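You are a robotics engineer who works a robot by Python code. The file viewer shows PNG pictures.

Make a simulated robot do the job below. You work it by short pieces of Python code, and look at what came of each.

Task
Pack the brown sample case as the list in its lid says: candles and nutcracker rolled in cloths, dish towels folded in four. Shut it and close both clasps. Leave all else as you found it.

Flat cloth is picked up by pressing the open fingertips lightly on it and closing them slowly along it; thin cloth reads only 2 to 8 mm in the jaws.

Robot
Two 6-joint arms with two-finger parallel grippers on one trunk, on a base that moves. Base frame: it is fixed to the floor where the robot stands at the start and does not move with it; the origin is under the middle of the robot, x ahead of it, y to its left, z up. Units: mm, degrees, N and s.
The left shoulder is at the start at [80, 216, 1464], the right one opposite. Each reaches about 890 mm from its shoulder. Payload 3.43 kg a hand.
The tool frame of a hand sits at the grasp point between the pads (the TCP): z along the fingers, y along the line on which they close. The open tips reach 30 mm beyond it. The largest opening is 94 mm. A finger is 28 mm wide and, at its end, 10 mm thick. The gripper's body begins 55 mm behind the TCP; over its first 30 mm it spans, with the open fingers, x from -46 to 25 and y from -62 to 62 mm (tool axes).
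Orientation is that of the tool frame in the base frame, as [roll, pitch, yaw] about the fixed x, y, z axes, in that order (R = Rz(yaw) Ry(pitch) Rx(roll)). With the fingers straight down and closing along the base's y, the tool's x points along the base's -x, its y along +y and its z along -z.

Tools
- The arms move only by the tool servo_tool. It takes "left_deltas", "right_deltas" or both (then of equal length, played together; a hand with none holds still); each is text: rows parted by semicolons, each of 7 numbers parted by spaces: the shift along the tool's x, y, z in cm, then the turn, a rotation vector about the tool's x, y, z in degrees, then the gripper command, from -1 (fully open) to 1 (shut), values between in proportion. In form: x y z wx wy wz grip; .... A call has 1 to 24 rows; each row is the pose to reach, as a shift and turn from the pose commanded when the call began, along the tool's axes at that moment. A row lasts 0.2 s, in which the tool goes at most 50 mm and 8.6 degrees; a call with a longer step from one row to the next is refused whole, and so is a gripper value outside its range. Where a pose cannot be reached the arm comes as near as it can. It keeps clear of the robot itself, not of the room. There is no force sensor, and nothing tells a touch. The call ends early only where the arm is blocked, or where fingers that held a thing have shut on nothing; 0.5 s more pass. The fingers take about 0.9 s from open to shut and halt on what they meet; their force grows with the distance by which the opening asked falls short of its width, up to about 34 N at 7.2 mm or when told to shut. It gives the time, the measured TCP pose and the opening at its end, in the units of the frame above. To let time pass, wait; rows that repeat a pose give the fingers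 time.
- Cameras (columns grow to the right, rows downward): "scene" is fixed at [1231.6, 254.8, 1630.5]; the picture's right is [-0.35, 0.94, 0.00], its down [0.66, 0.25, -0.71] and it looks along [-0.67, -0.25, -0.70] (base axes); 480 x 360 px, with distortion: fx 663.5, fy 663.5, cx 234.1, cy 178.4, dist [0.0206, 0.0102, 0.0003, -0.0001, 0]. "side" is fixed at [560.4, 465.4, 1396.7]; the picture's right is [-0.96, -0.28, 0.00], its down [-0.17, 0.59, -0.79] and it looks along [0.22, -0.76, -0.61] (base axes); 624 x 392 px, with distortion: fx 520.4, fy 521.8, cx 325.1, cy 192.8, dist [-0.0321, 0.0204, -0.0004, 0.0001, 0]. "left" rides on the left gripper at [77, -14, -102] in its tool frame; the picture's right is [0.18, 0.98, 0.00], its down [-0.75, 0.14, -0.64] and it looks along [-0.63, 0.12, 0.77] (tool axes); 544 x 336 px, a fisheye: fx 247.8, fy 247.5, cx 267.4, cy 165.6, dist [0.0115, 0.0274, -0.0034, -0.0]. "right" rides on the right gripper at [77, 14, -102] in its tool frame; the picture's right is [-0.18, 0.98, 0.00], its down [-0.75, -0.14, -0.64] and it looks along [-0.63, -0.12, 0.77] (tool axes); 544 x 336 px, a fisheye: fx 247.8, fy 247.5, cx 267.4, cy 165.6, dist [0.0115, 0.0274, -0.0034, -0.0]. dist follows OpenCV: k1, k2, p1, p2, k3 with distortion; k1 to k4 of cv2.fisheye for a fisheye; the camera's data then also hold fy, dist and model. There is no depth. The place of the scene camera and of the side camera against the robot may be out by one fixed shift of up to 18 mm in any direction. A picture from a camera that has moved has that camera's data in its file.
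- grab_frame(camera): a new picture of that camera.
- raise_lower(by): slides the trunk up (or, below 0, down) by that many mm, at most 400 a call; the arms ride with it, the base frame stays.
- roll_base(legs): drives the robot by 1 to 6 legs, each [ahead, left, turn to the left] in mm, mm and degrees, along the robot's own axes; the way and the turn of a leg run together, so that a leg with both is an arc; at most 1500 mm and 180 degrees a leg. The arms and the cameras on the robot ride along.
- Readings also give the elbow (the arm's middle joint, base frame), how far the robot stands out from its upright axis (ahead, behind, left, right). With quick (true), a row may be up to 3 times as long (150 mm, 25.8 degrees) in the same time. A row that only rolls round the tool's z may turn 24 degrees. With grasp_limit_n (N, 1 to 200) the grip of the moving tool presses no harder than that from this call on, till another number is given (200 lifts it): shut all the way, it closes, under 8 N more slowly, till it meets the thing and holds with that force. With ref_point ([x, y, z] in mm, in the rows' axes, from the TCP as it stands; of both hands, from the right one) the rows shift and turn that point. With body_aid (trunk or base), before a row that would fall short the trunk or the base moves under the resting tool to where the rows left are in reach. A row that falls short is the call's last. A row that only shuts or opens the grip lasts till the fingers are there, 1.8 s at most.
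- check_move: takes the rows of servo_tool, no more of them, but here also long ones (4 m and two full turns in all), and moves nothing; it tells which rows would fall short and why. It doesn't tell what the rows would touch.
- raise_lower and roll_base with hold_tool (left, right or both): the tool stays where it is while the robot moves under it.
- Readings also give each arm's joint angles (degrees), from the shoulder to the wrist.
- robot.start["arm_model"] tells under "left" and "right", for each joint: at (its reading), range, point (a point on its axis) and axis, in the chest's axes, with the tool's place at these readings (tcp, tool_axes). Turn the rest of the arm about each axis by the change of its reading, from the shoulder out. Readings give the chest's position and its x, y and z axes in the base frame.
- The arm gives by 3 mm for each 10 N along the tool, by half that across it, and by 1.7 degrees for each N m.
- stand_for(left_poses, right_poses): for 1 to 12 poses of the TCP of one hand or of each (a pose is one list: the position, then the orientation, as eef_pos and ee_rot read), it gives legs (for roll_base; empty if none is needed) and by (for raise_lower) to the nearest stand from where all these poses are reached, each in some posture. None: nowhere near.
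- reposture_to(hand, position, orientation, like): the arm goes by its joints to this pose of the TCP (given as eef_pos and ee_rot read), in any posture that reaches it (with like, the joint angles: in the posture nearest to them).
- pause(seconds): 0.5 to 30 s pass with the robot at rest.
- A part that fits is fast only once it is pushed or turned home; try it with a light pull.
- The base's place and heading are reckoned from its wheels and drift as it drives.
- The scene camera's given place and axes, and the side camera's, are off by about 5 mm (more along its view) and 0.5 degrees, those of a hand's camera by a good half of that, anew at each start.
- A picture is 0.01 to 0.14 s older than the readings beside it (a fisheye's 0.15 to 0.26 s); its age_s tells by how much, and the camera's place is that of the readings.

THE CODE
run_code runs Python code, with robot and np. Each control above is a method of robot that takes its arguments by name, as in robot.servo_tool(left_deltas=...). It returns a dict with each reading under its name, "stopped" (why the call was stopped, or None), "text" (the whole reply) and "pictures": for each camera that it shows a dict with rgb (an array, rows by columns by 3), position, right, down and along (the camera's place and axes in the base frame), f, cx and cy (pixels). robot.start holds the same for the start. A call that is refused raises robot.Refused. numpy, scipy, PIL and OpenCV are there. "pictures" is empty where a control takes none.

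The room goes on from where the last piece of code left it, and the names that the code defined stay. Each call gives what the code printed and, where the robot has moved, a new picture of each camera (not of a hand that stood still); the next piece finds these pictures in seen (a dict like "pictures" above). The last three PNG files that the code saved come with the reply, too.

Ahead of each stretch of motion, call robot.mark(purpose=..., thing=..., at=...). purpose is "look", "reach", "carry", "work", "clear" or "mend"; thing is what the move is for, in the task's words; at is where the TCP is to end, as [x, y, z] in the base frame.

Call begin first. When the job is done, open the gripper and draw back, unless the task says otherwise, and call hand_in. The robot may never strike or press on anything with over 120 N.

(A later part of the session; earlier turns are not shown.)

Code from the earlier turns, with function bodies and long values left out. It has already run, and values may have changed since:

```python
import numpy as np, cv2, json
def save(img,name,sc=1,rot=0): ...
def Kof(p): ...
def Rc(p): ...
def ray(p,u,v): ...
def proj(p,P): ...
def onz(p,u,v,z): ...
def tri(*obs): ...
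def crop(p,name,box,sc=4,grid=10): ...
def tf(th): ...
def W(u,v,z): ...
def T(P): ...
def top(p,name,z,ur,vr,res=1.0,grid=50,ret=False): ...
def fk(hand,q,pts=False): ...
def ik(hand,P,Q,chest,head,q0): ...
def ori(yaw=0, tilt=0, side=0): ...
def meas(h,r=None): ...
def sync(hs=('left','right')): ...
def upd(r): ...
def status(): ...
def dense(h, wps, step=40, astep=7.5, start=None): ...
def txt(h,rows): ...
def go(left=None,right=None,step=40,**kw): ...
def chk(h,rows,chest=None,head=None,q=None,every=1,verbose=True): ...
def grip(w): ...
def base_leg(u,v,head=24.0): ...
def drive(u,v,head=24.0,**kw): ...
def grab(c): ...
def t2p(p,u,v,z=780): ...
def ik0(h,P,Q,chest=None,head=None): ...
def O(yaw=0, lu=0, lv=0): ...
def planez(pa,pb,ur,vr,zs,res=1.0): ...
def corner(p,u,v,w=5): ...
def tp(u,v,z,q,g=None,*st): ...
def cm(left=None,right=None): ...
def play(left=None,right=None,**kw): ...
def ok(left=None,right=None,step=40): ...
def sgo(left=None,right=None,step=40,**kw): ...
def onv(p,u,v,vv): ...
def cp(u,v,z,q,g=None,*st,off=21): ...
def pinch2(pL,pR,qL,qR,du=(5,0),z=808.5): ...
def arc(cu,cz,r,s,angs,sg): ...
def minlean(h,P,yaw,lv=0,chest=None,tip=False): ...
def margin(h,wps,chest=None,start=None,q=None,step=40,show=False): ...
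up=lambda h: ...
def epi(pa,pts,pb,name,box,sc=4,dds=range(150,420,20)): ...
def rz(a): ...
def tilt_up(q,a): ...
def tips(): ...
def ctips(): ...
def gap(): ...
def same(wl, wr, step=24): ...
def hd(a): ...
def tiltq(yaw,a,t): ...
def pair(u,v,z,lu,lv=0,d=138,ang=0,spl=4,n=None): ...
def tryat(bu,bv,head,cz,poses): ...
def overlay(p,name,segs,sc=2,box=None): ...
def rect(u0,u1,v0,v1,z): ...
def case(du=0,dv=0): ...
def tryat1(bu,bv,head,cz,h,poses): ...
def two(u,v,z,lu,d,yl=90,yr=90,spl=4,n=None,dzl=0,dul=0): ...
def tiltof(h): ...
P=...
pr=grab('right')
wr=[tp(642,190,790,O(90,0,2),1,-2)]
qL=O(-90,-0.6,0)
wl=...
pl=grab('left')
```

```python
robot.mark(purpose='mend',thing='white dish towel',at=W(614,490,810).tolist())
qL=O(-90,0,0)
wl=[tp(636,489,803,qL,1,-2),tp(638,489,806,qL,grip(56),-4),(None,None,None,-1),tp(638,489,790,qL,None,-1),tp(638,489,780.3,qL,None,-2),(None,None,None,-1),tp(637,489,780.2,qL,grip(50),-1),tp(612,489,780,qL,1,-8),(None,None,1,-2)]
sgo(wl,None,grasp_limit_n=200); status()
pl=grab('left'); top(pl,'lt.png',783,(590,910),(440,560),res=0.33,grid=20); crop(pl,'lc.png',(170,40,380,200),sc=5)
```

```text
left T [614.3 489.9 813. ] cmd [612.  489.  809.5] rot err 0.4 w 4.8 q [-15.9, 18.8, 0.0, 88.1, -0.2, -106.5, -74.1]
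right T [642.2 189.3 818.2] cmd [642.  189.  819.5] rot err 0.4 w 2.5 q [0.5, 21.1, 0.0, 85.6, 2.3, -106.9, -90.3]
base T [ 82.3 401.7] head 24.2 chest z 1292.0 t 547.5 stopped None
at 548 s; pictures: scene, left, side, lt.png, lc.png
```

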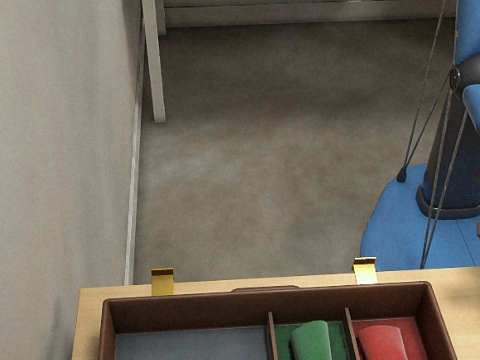

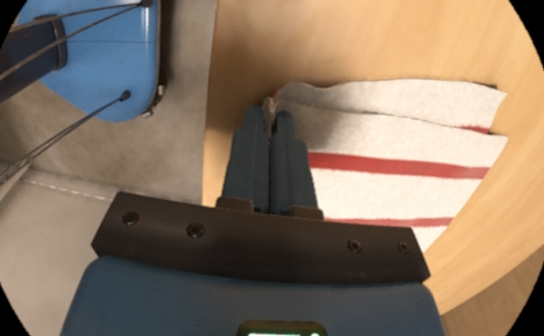

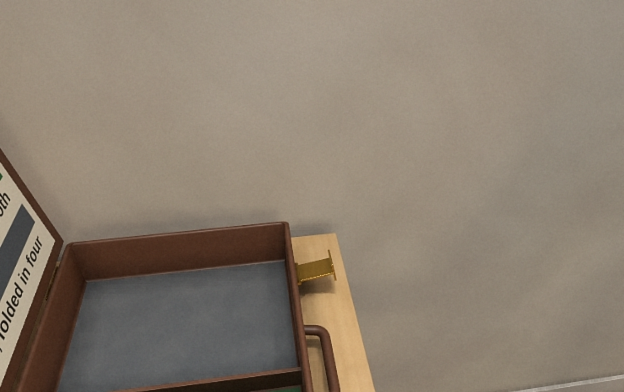

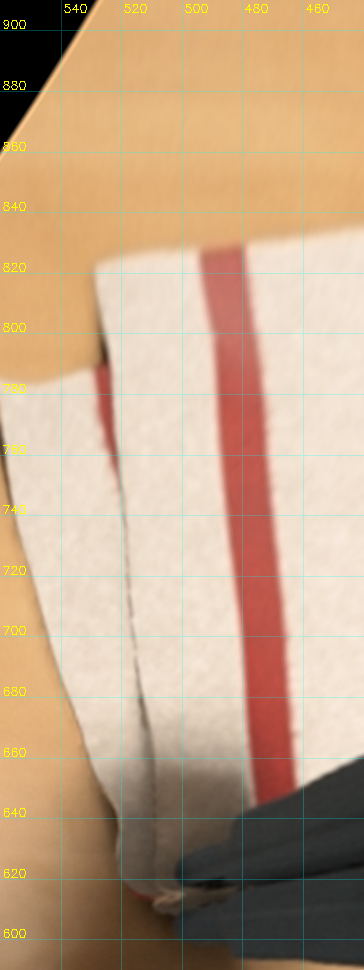

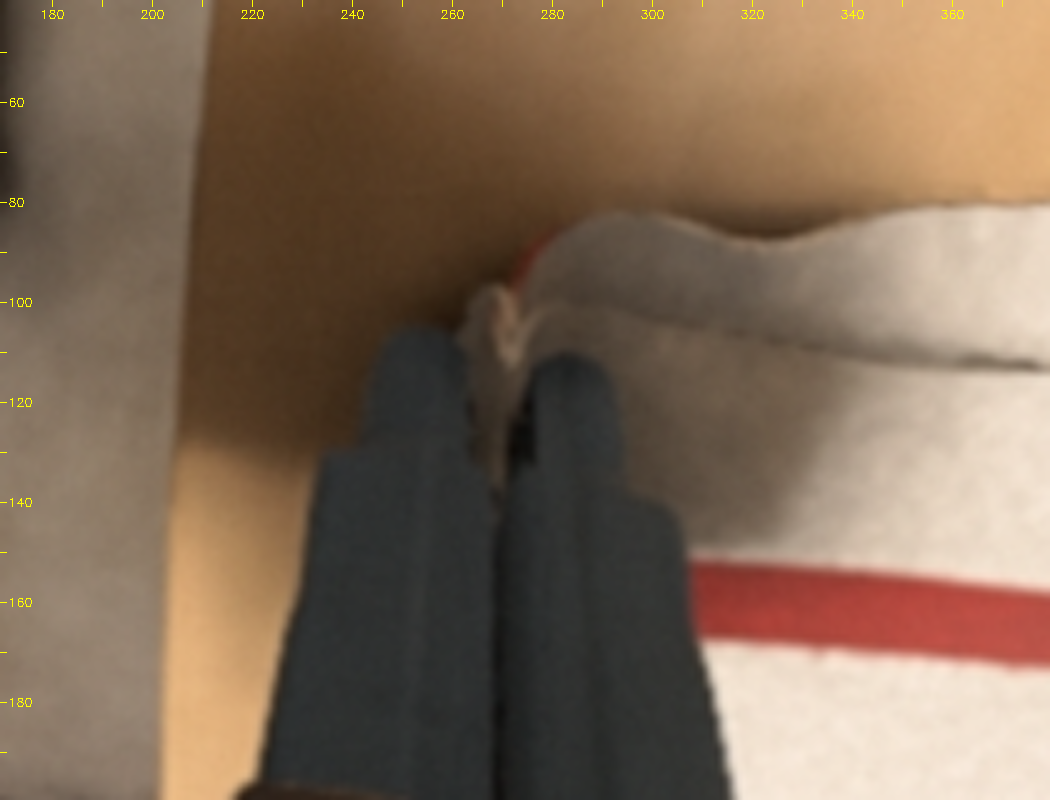

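```python
status()
import inspect
for c in ['scene','side','left','right']:
    p=grab(c)
    globals()['p_'+c]=p
from PIL import Image
def _arr(p): return Image.fromarray(p['rgb'].astype(np.uint8))
im=Image.new('RGB',(1104,392))
im.paste(_arr(p_scene),(0,0)); im.paste(_arr(p_side),(480,0))
im.save('fixed.png')
im=Image.new('RGB',(1088,336))
im.paste(_arr(p_left),(0,0)); im.paste(_arr(p_right),(544,0))
im.save('hands.png')
```

```text
left T [614.3 489.9 813. ] cmd [612.  489.  809.5] rot err 0.4 w 4.8 q [-15.9, 18.8, 0.0, 88.1, -0.2, -106.5, -74.1]
right T [642.2 189.3 818.2] cmd [642.  189.  819.5] rot err 0.4 w 2.5 q [0.5, 21.1, 0.0, 85.6, 2.3, -106.9, -90.3]
base T [ 82.3 401.7] head 24.2 chest z 1292.0 t 547.5 stopped None
at 548 s; pictures: fixed.png, hands.png
```

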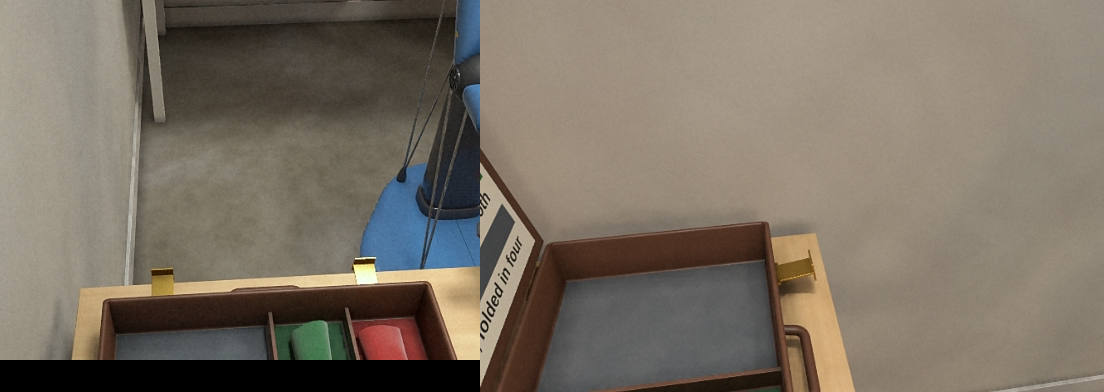

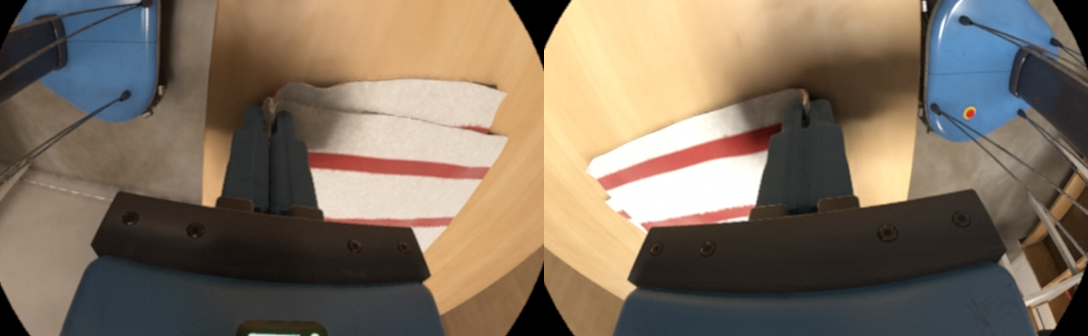

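```python
top(p_left,'tl.png',787,(540,940),(250,650),res=0.5)
top(p_right,'tr.png',787,(540,940),(50,450),res=0.5)
```

```text
at 548 s; pictures: tl.png, tr.png
```

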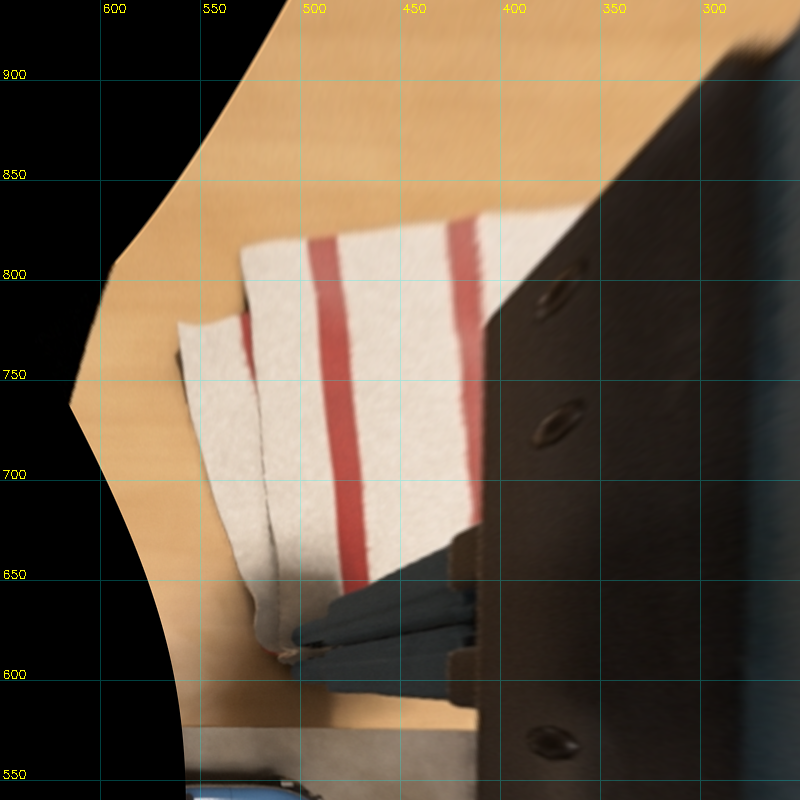

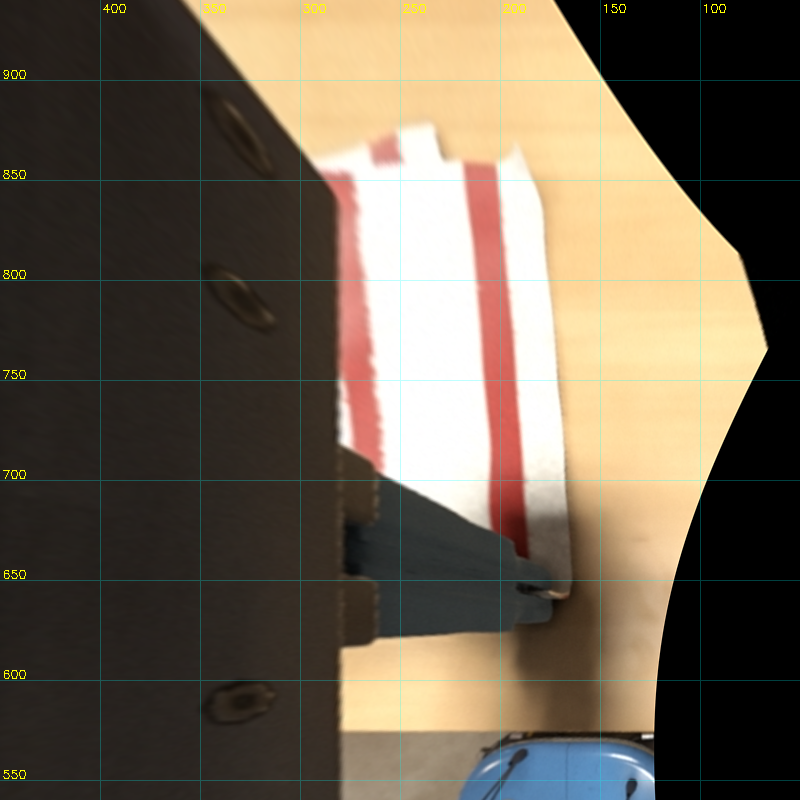

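```python
robot.mark(purpose='mend',thing='white dish towel: top layer corners, to redo the skew fold',at=[float(x) for x in W(812,501,870)])
wl=[tp(612,489,786,O(-90),grip(40),-3),tp(612,492,830,O(-85),grip(40),-2),tp(605,512,860,O(5),grip(40),-12)]
wr=[tp(642,189,790,O(90,0,2),grip(40),-3),tp(642,192,830,O(90),grip(40),-2),tp(622,205,860,O(94),grip(40),-12)]
sgo(wl,wr)
drive(285,390)
status()
pl=grab('left');pr=grab('right')
top(pl,'tl.png',785,(540,940),(250,650),res=0.5)
top(pr,'tr.png',785,(540,940),(50,450),res=0.5)
```

```text
17 rows; left hand would fall short: row 8, 9, 10, 11, 12, 13, 14, 15, 16, 17 (row 8: joint 5 at its end (1 is at the shoulder); short by 5.0 mm and 8.0 degrees; the last pose is in reach with the trunk moved by 50.0 mm; with body_aid the robot looks for a place from which the rows are in reach)
right hand would fall short: row 10, 11, 12, 13, 14, 15, 16, 17 (row 10: joint 5 at its end (1 is at the shoulder); short by 5.0 mm and 0.0 degrees; the last pose is in reach with the trunk moved by 50.0 mm; with body_aid the robot looks for a place from which the rows are in reach)
Traceback (most recent call last):
  File "code172", line 5, in <module>
    sgo(wl,wr)
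    ~~~^^^^^^^
  File "code30", line 25, in sgo
    if not ok(left,right,step): raise RuntimeError('not in reach; nothing moved')
                                ^^^^^^^^^^^^^^^^^^^^^^^^^^^^^^^^^^^^^^^^^^^^^^^^^
RuntimeError: not in reach; nothing moved
at 548 s; pictures: scene, side
```

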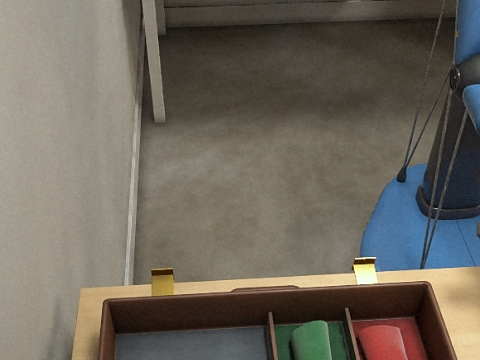

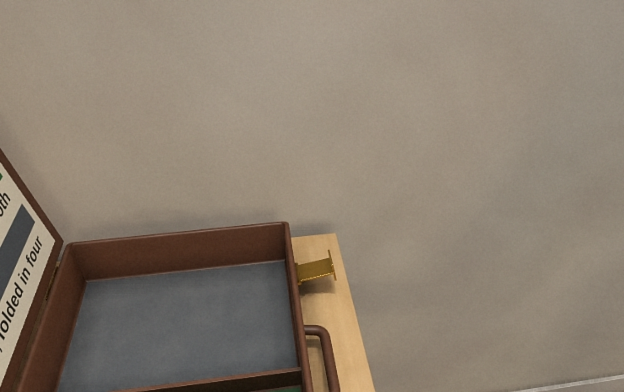

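```python
sgo([tp(612,489,786,O(-90),grip(40),-3)],[tp(642,189,790,O(90,0,2),grip(40),-3)])
upd(robot.raise_lower(by=100)); sync()
drive(275,402)
status()
pl=grab('left');pr=grab('right')
top(pl,'tl.png',785,(540,940),(250,650),res=0.5)
top(pr,'tr.png',785,(540,940),(50,450),res=0.5)
```

```text
left T [800.7 488.2 916.7] cmd [800.7 488.2 916.7] rot err 0.0 w 39.8 q [-15.9, 18.8, 0.0, 88.8, -0.1, -107.3, -74.0]
right T [828.4 186.  918.7] cmd [828.4 186.  918.7] rot err 0.0 w 39.4 q [0.7, 21.0, 0.0, 85.8, 2.3, -106.9, -90.5]
base T [273.4 401. ] head 23.6 chest z 1391.8 t 552.9 stopped None
at 553 s; pictures: scene, right, left, side, tl.png, tr.png
```

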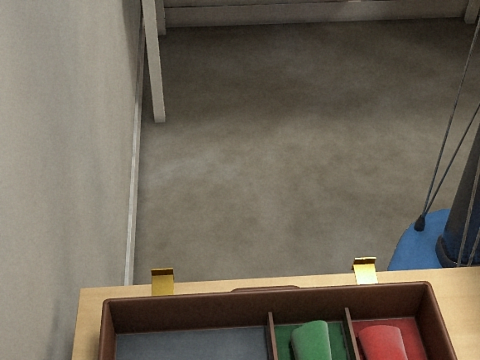

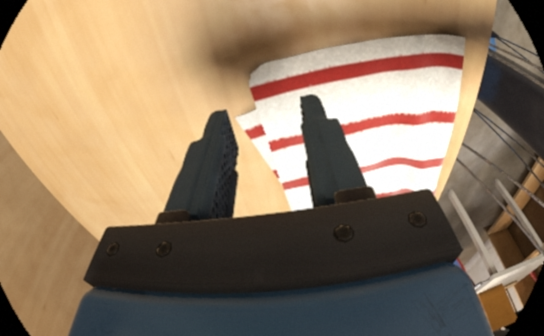

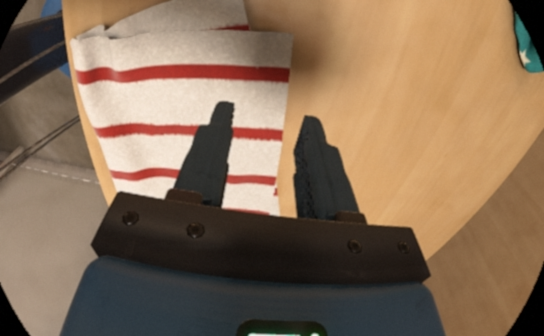

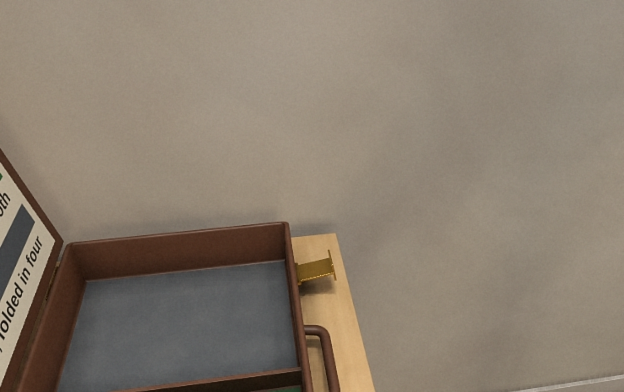

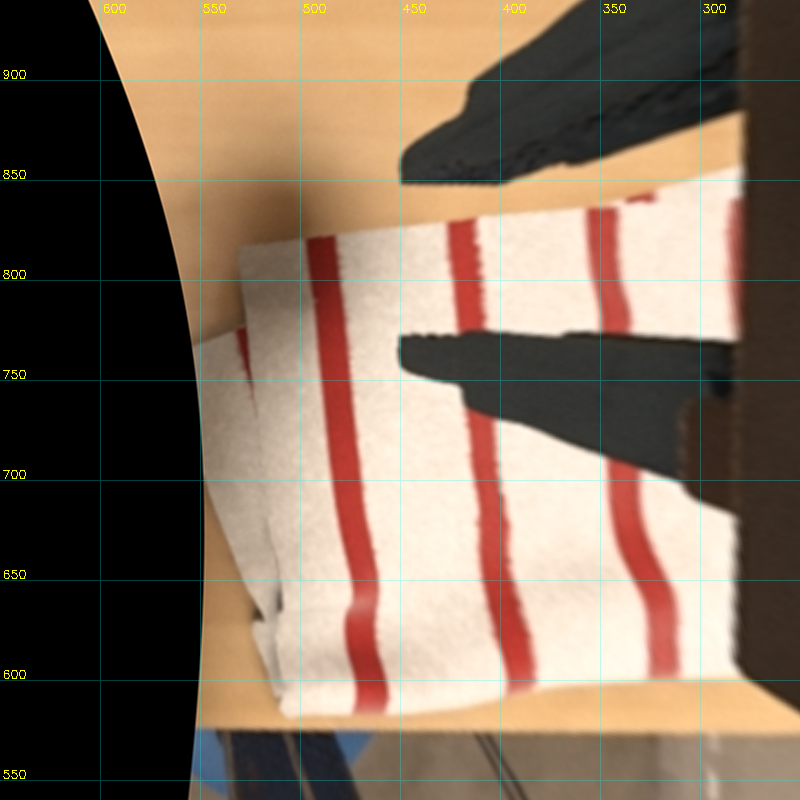

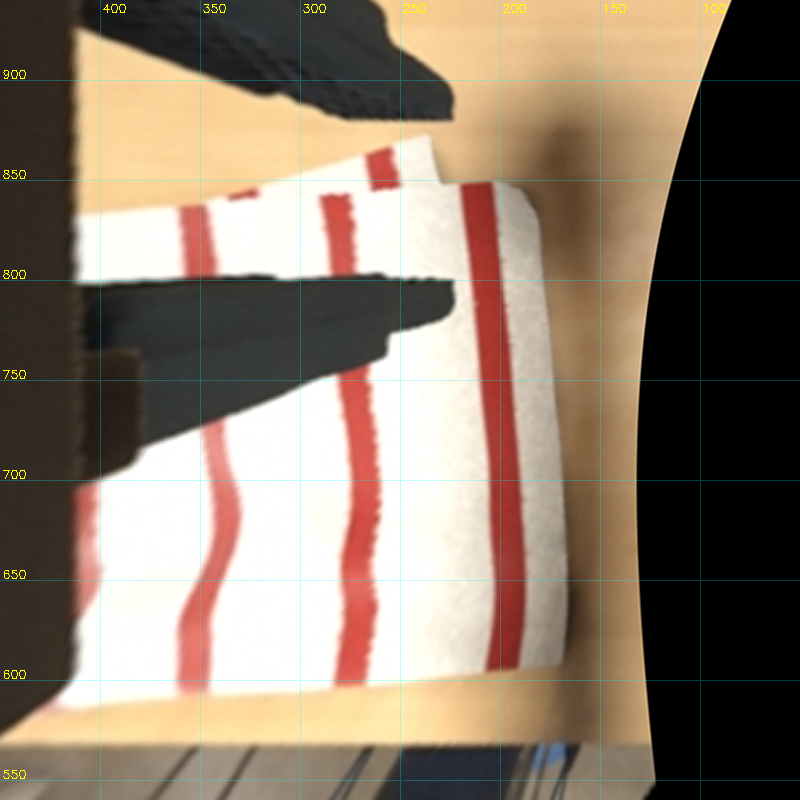

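```python
robot.mark(purpose='reach',thing='white dish towel, two corners of the top layer',at=[float(x) for x in W(809,496,810)])
wl=[tp(809,496,800,O(5),grip(38),-13)]
wr=[tp(803,194,800,O(94,-0.5,0),grip(38),-13)]
sgo(wl,wr)
status()
pl=grab('left');pr=grab('right')
top(pl,'tl.png',784,(720,920),(400,600),res=0.25,grid=20)
top(pr,'tr.png',784,(720,920),(100,300),res=0.25,grid=20)
```

```text
left T [809.9 496.4 828.2] cmd [809.  496.  829.5] rot err 0.1 w 39.8 q [-14.7, 19.1, 0.0, 72.6, -0.1, -91.7, 20.2]
right T [804.7 193.6 829. ] cmd [803.3 194.  829.5] rot err 0.3 w 39.4 q [-1.1, 16.2, 0.0, 76.9, 0.3, -93.7, -93.1]
base T [273.9 401. ] head 23.6 chest z 1391.8 t 555.8 stopped None
at 556 s; pictures: scene, right, left, side, tl.png, tr.png
```

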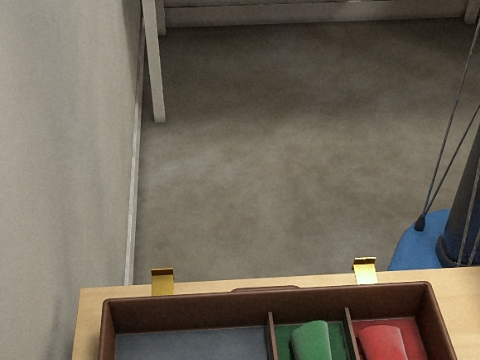

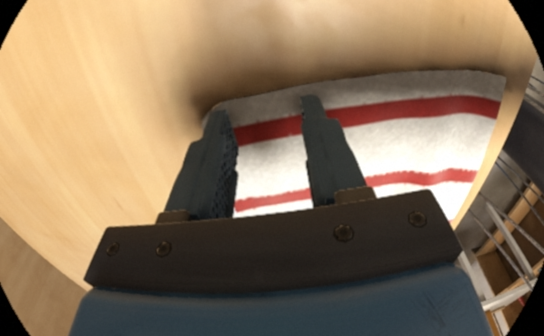

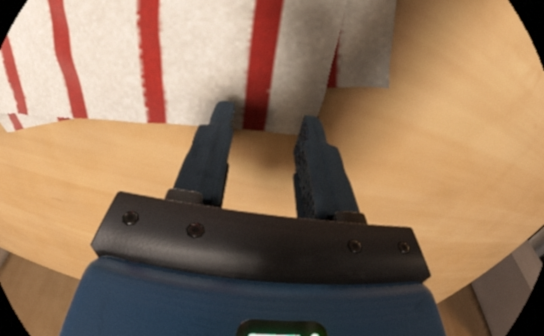

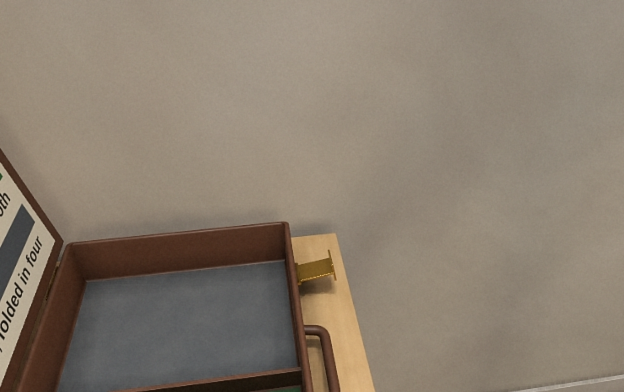

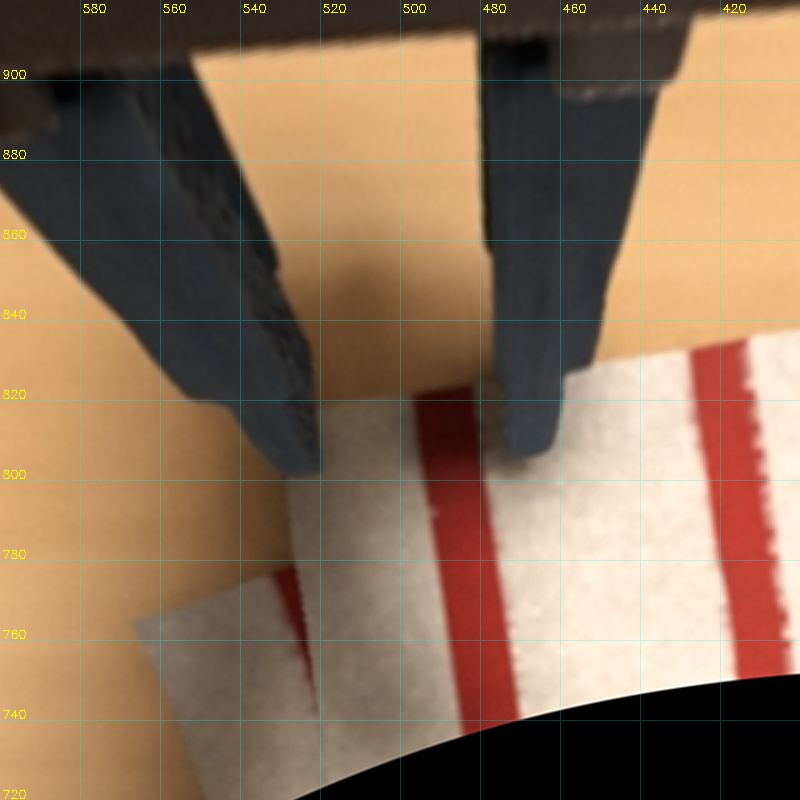

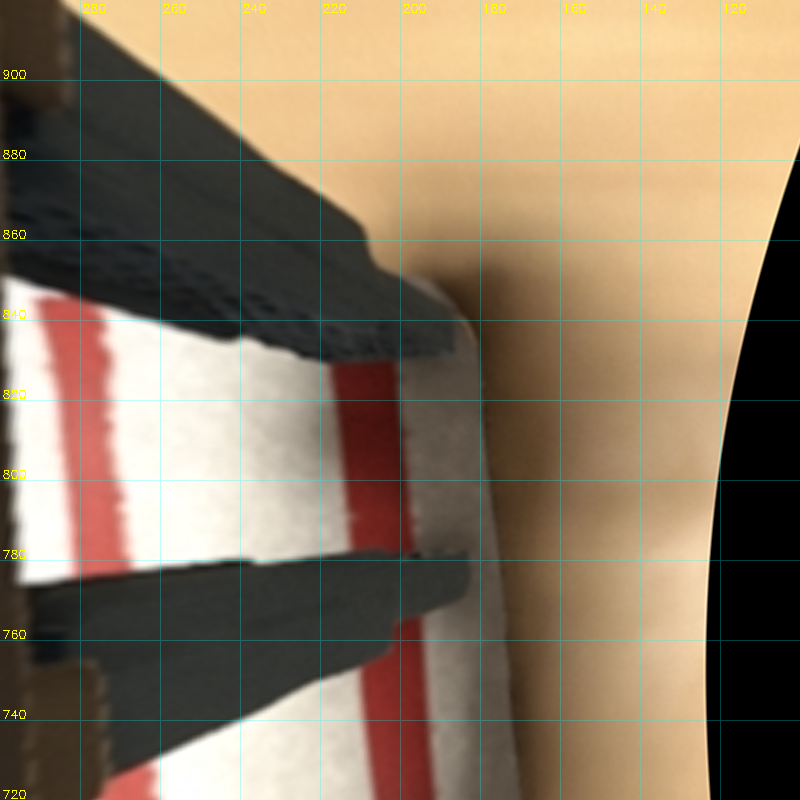

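```python
robot.mark(purpose='work',thing='white dish towel, pinch two corners',at=[float(x) for x in W(808,494,810)])
ql=O(5); qr=O(94,-0.5,0)
wl=[tp(808,494,786,ql,grip(39),-1),tp(808,494,778.2,ql,grip(39),-2),(None,None,grip(39),-1),(None,None,1.0,-8),(None,None,1.0,-2)]
wr=[tp(803,193,786,qr,grip(39),-1),tp(803,193,778.6,qr,grip(39),-2),(None,None,grip(39),-1),(None,None,1.0,-8),(None,None,1.0,-2)]
sgo(wl,wr)
status(); gap()
pl=grab('left');pr=grab('right')
top(pl,'tl.png',784,(720,920),(400,600),res=0.25,grid=20)
top(pr,'tr.png',784,(720,920),(100,300),res=0.25,grid=20)
```

```text
left T [810.1 491.8 812.4] cmd [808.  494.  807.7] rot err 0.4 w 2.5 q [-15.0, 19.8, 0.0, 68.5, 0.3, -88.1, 20.6]
right T [805.1 193.7 811.6] cmd [803.3 193.  808.1] rot err 0.3 w 0.0 q [-1.2, 16.8, 0.0, 72.7, 0.1, -90.2, -93.4]
base T [273.9 401. ] head 23.6 chest z 1391.8 t 561.2 stopped None
at 561 s; pictures: scene, right, left, side, tl.png, tr.png
```

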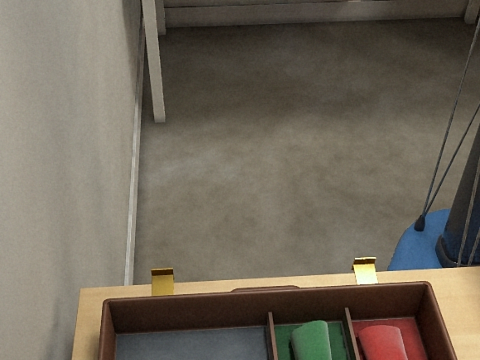

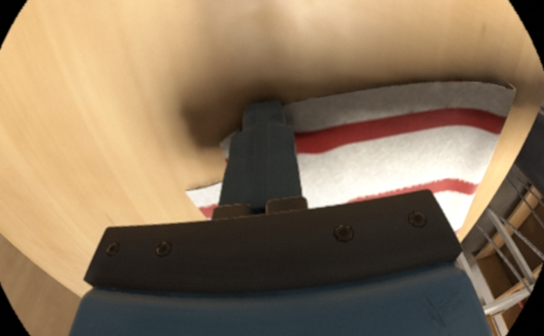

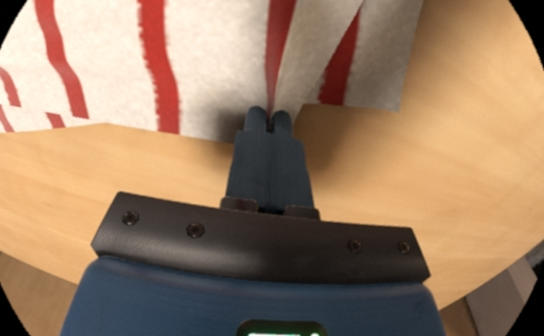

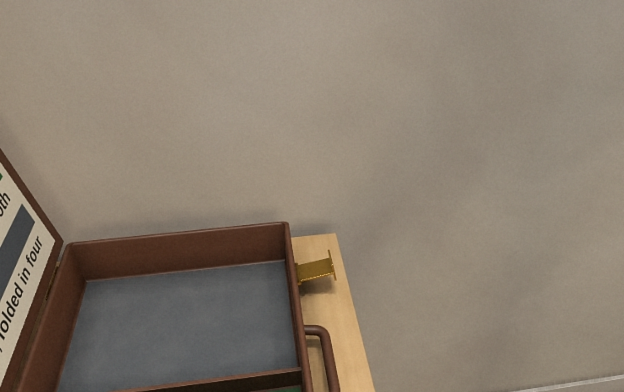

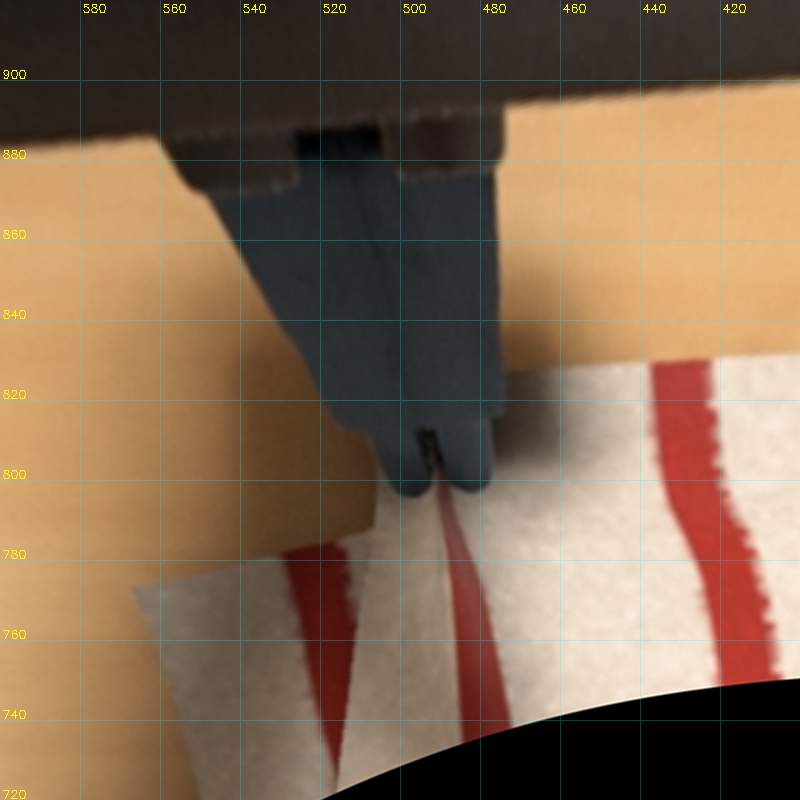

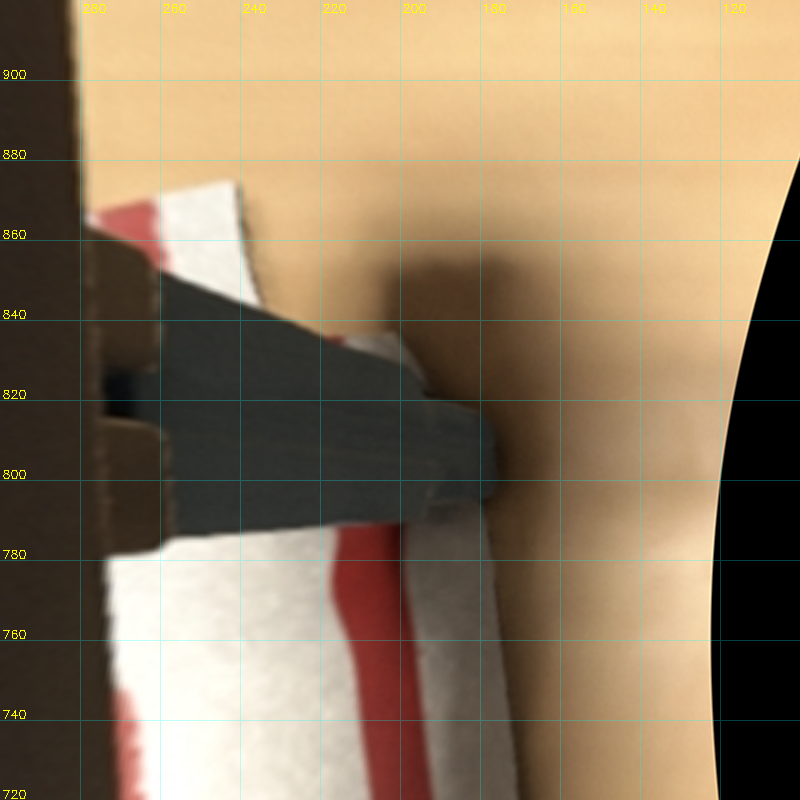

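```python
robot.mark(purpose='mend',thing='white dish towel, right corner missed',at=[float(x) for x in W(795,196,825)])
wl=[tp(808,494,783,ql,1.0,-2)]
wr=[tp(803,193,795,qr,1.0,-1),tp(795,196,797,O(94),grip(40),-3)]
sgo(wl,wr)
status(); 
pr=grab('right')
top(pr,'tr.png',784,(720,920),(100,300),res=0.25,grid=20)
crop(pr,'cr.png',(180,60,380,200),sc=4)
```

```text
left T [809.7 493.9 812.7] cmd [808.  494.  812.5] rot err 0.2 w 2.5 q [-14.9, 19.4, 0.0, 69.2, 0.0, -88.6, 20.5]
right T [796.  196.  826.2] cmd [795.  196.  826.5] rot err 0.1 w 40.2 q [-1.5, 14.4, 0.0, 78.9, 0.1, -93.3, -93.0]
base T [273.9 401. ] head 23.6 chest z 1391.8 t 562.4 stopped None
at 562 s; pictures: scene, right, side, tr.png, cr.png
```

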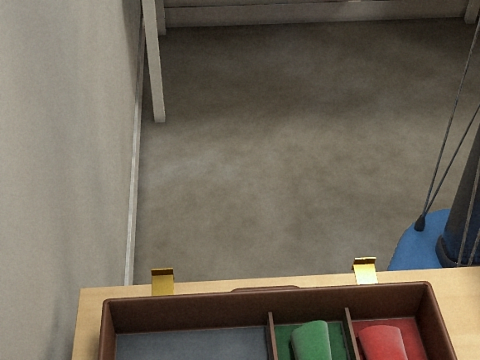

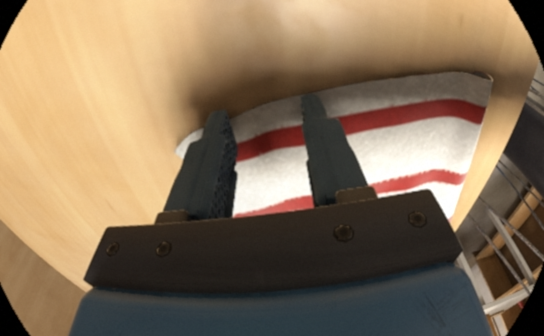

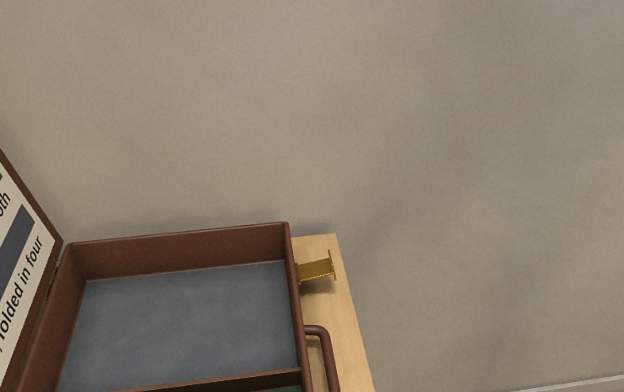

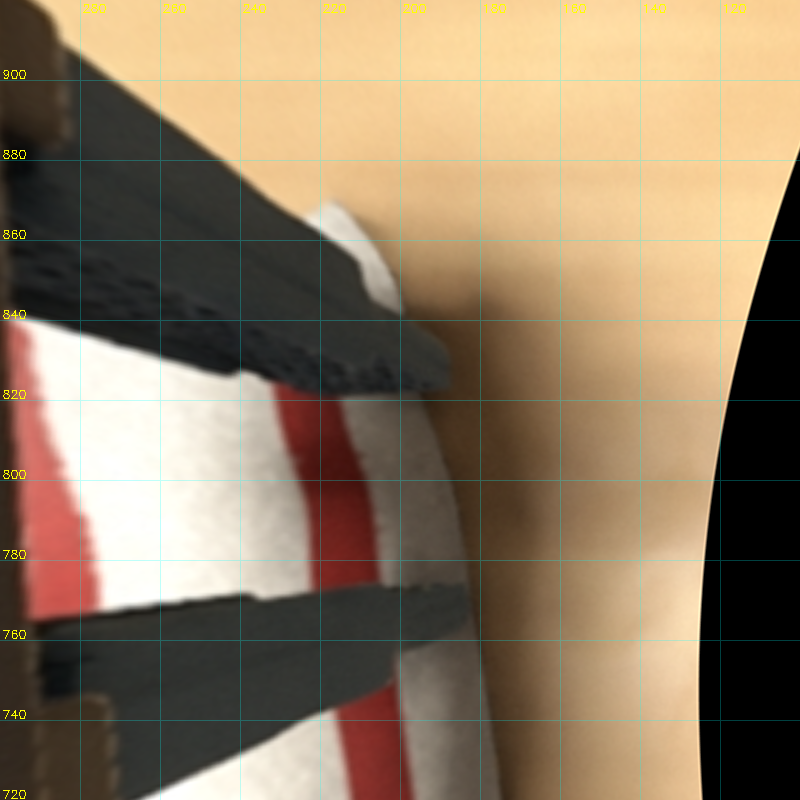

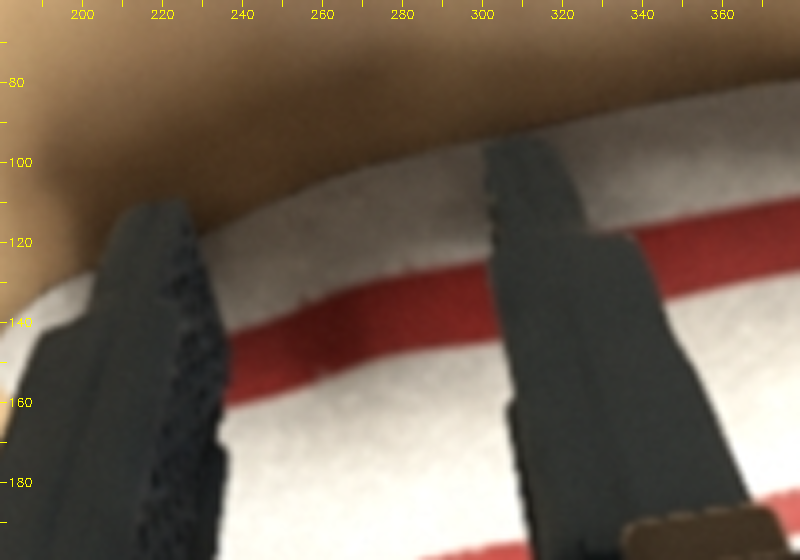

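```python
pl=grab('left')
crop(pl,'cl.png',(0,40,160,180),sc=5)
crop(pr,'cr.png',(140,90,280,200),sc=6)
print(T(pr['position']),T(pl['position']))
```

```text
[787.87446179 118.1578709  928.        ] [733.78519451 472.1633386  914.3       ]
at 562 s; pictures: cl.png, cr.png
```

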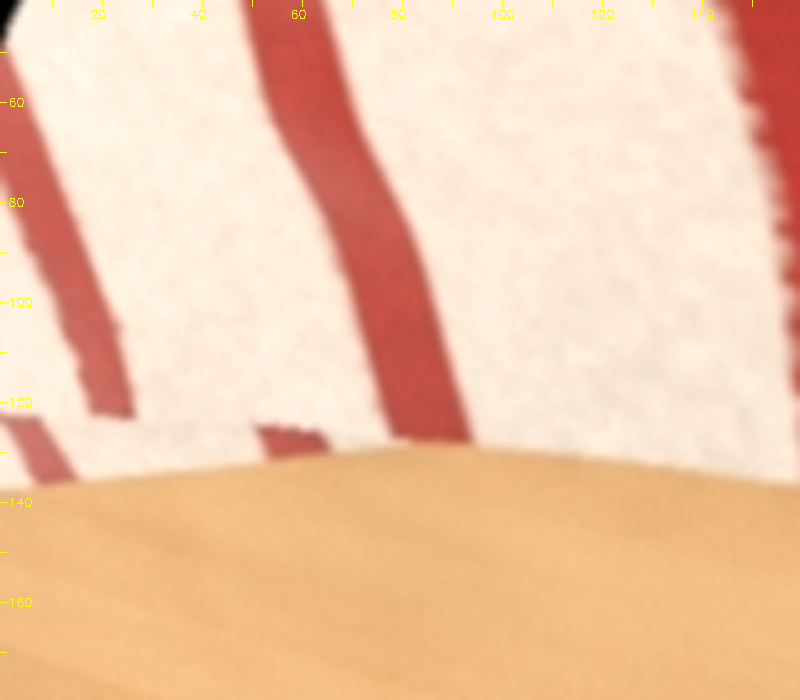

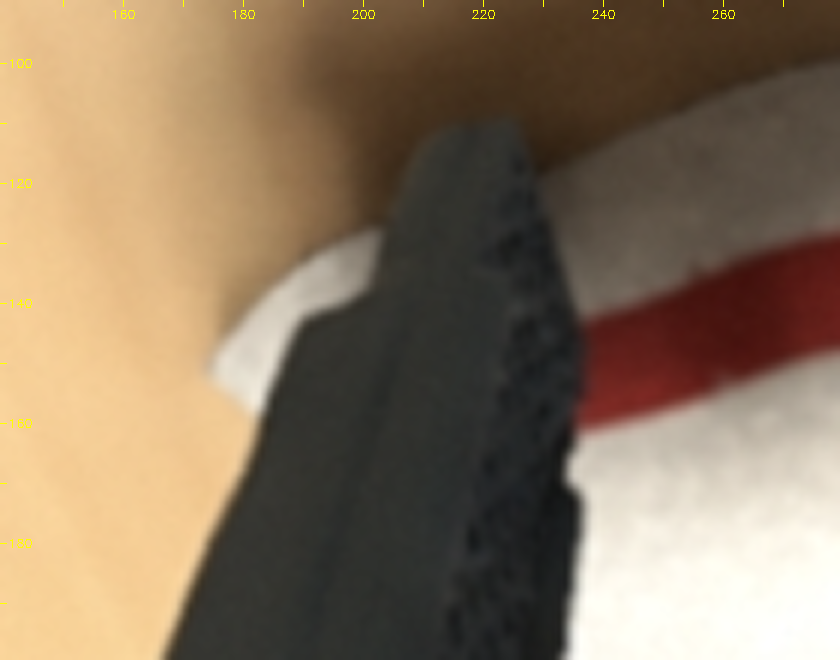

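```python
robot.mark(purpose='work',thing='white dish towel, pinch right corner',at=[float(x) for x in W(812,206,810)])
qr=O(104,0,0)
wr=[tp(812,206,797,qr,grip(40),-2),tp(812,206,785,qr,grip(40),-1),tp(812,206,777.8,qr,grip(40),-2),(None,None,grip(40),-1),(None,None,1.0,-8),(None,None,1.0,-2)]
sgo(None,wr)
status(); gap()
pr=grab('right')
top(pr,'tr.png',784,(720,920),(100,300),res=0.25,grid=20)
```

```text
left T [808.7 494.2 812.7] cmd [808.  494.  812.5] rot err 0.2 w 2.5 q [-14.9, 19.4, 0.0, 69.1, 0.0, -88.6, 20.5]
right T [814.7 206.6 811.8] cmd [812.  206.  807.3] rot err 0.5 w 4.2 q [-2.6, 17.9, 0.0, 71.3, 0.3, -88.8, -101.7]
base T [273.9 401. ] head 23.6 chest z 1391.8 t 571.1 stopped None
at 571 s; pictures: scene, right, side, tr.png
```

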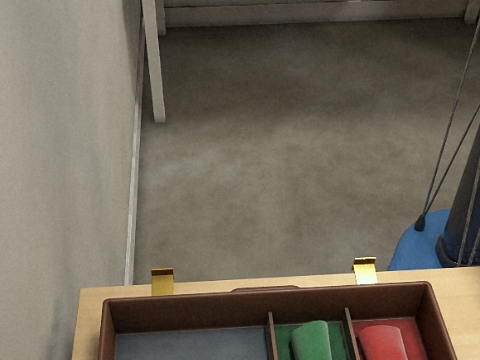

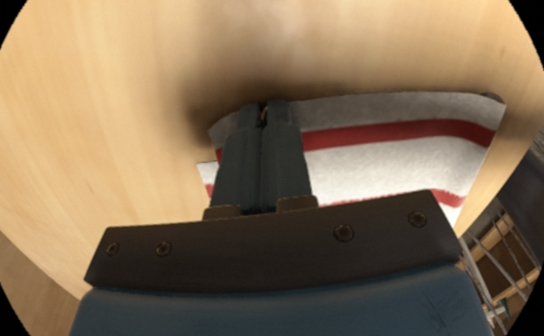

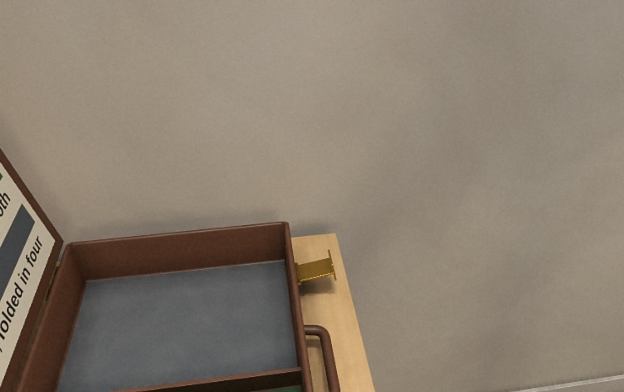

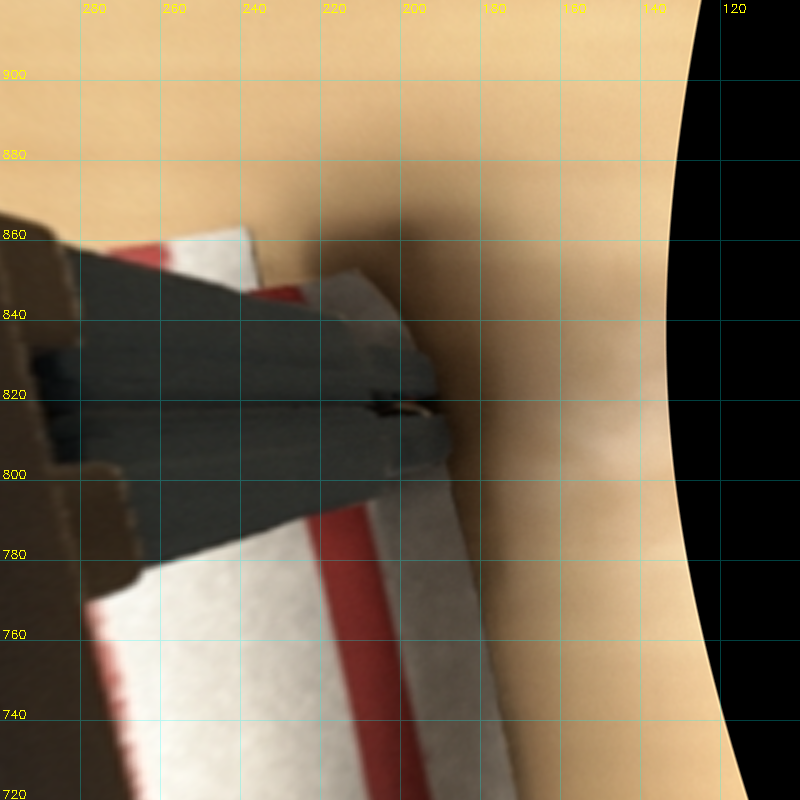

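```python
robot.mark(purpose='work',thing='white dish towel, lift by its short edge',at=[float(x) for x in W(790,494,930)])
wl=[tp(790,494,890,O(3,10),1.0,-6)]
wr=[tp(780,208,880,O(96,10),1.0,-6)]
sgo(wl,wr)
status(); gap()
pl=grab('left');pr=grab('right')
```

```text
left T [785.8 493.9 918.5] cmd [784.9 494.  919.1] rot err 0.1 w 2.5 q [-17.1, 10.9, 0.0, 99.7, -3.0, -101.2, 19.6]
right T [776.  208.4 908.5] cmd [774.9 208.  909.1] rot err 0.3 w 2.5 q [-3.4, 6.8, 0.0, 103.3, -0.3, -100.4, -93.2]
base T [273.9 401. ] head 23.6 chest z 1391.8 t 573.3 stopped None
at 573 s; pictures: scene, right, left, side
```

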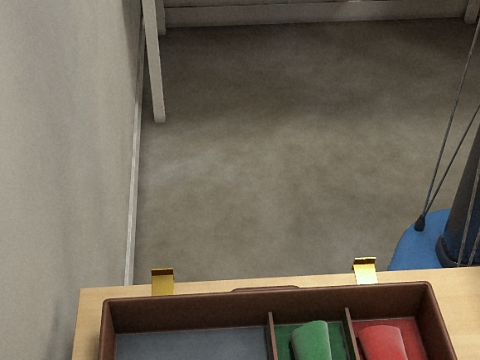

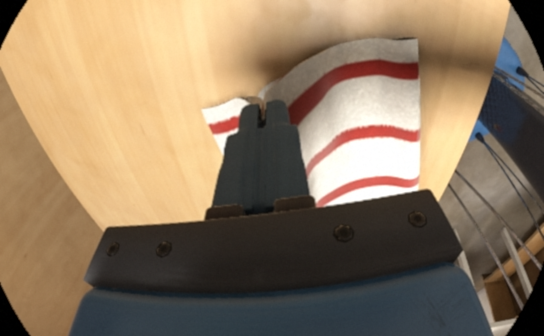

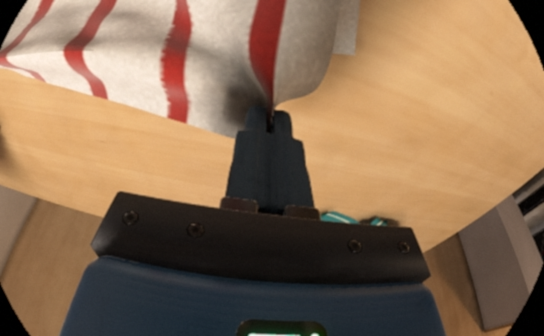

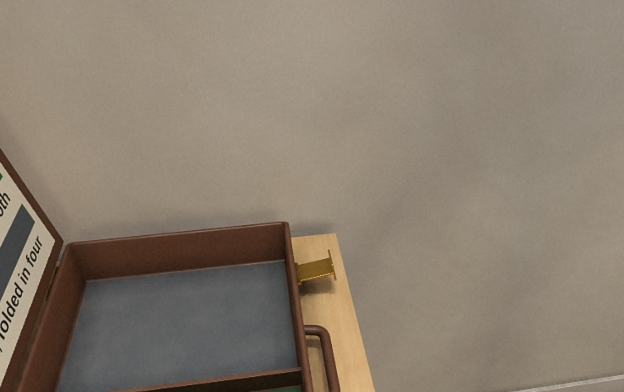

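```python
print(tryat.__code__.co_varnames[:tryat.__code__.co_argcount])
def LR(u,z,lu,dz=0,du=0,vl=492,d=276,n=None,yl=0,yr=90,lur=None):
    st=() if n is None else (-n,)
    return tp(u,vl,z,O(yl,lu,0),None,*st),tp(u+du,vl-d,z+dz,O(yr,lu if lur is None else lur,0),None,*st)
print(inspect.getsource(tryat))
```

```text
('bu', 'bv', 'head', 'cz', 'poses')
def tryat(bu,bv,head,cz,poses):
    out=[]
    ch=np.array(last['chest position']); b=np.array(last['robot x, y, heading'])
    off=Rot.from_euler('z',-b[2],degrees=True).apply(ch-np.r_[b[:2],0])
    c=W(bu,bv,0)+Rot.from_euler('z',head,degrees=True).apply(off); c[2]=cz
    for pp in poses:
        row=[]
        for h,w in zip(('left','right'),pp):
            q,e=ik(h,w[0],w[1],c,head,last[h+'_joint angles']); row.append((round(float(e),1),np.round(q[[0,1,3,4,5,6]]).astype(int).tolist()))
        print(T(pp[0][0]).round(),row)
at 573 s; pictures: none, as the robot has not moved
```

```python
poses=[LR(830,1100,30,-30),LR(900,1220,45,-55),LR(950,1295,55,-60),LR(850,1182,48,-60),LR(740,1082,40,-55,10),LR(660,1005,35,-55,10),LR(700,995,30,-55,-10),LR(790,965,25,-40,-40),LR(865,890,22,-25,-55),LR(905,800,22,0,-60),LR(905,790,10,0,-60)]
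tryat(274,401,23.6,1502,poses)
```

```text
[ 815.  492. 1126.] [(0.0, [-19, 10, 115, -10, -96, 16]), (0.0, [-5, 5, 115, -2, -90, -86])]
[ 879.  492. 1241.] [(0.0, [-18, 20, 118, -13, -94, 12]), (0.0, [-5, 13, 117, -3, -85, -87])]
[ 926.  492. 1312.] [(0.0, [-17, 28, 115, -14, -89, 10]), (0.0, [-4, 20, 115, -3, -80, -87])]
[ 828.  492. 1202.] [(0.0, [-21, 8, 125, -16, -87, 16]), (0.0, [-6, 0, 122, -4, -75, -86])]
[ 721.  492. 1105.] [(0.0, [-28, -10, 130, -18, -83, 25]), (0.0, [-7, -16, 124, -5, -68, -83])]
[ 643.  492. 1029.] [(0.0, [-36, -22, 127, -20, -76, 36]), (0.0, [-9, -27, 120, -6, -58, -80])]
[ 685.  492. 1021.] [(0.0, [-29, -14, 121, -14, -80, 28]), (0.0, [-8, -21, 116, -4, -66, -82])]
[778. 492. 992.] [(0.0, [-20, 1, 102, -9, -80, 20]), (0.0, [-6, -9, 105, -2, -72, -84])]
[854. 492. 917.] [(0.0, [-16, 14, 73, -7, -66, 18]), (0.0, [-5, 3, 82, -2, -64, -85])]
[894. 492. 827.] [(0.0, [-15, 35, 21, -10, -35, 22]), (0.0, [-4, 13, 57, -2, -49, -85])]
[900. 492. 819.] [(26.5, [-14, 41, 12, -3, -42, 16]), (0.0, [-4, 24, 42, -1, -56, -86])]
at 573 s; pictures: none, as the robot has not moved
```

```python
robot.mark(purpose='carry',thing='white dish towel, hang it open',at=[float(x) for x in W(900,492,1320)])
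upd(robot.raise_lower(by=110)); sync()
P=[LR(810,1100,30,-35),LR(870,1220,45,-55),LR(930,1300,55,-60)]
wl,wr=same([p[0] for p in P],[p[1] for p in P],step=28)
sgo(wl,wr)
robot.pause(seconds=0.6)
status(); gap()
pl=grab('left');pr=grab('right')
im=Image.new('RGB',(1088,336)); im.paste(_arr(pl),(0,0)); im.paste(_arr(pr),(544,0)); im.save('hands.png')
```

```text
left T [ 905.6  492.7 1317.7] cmd [ 905.8  492.  1316.9] rot err 0.2 w 2.5 q [-17.7, 26.4, 0.0, 119.5, -14.6, -92.1, 10.1]
right T [ 904.9  215.9 1258.4] cmd [ 905.8  216.  1256.9] rot err 0.4 w 2.5 q [-4.8, 17.4, 0.0, 119.9, -3.9, -82.3, -87.1]
base T [273.9 401. ] head 23.6 chest z 1501.6 t 578.8 stopped None
at 582 s; pictures: scene, right, left, side, hands.png
```

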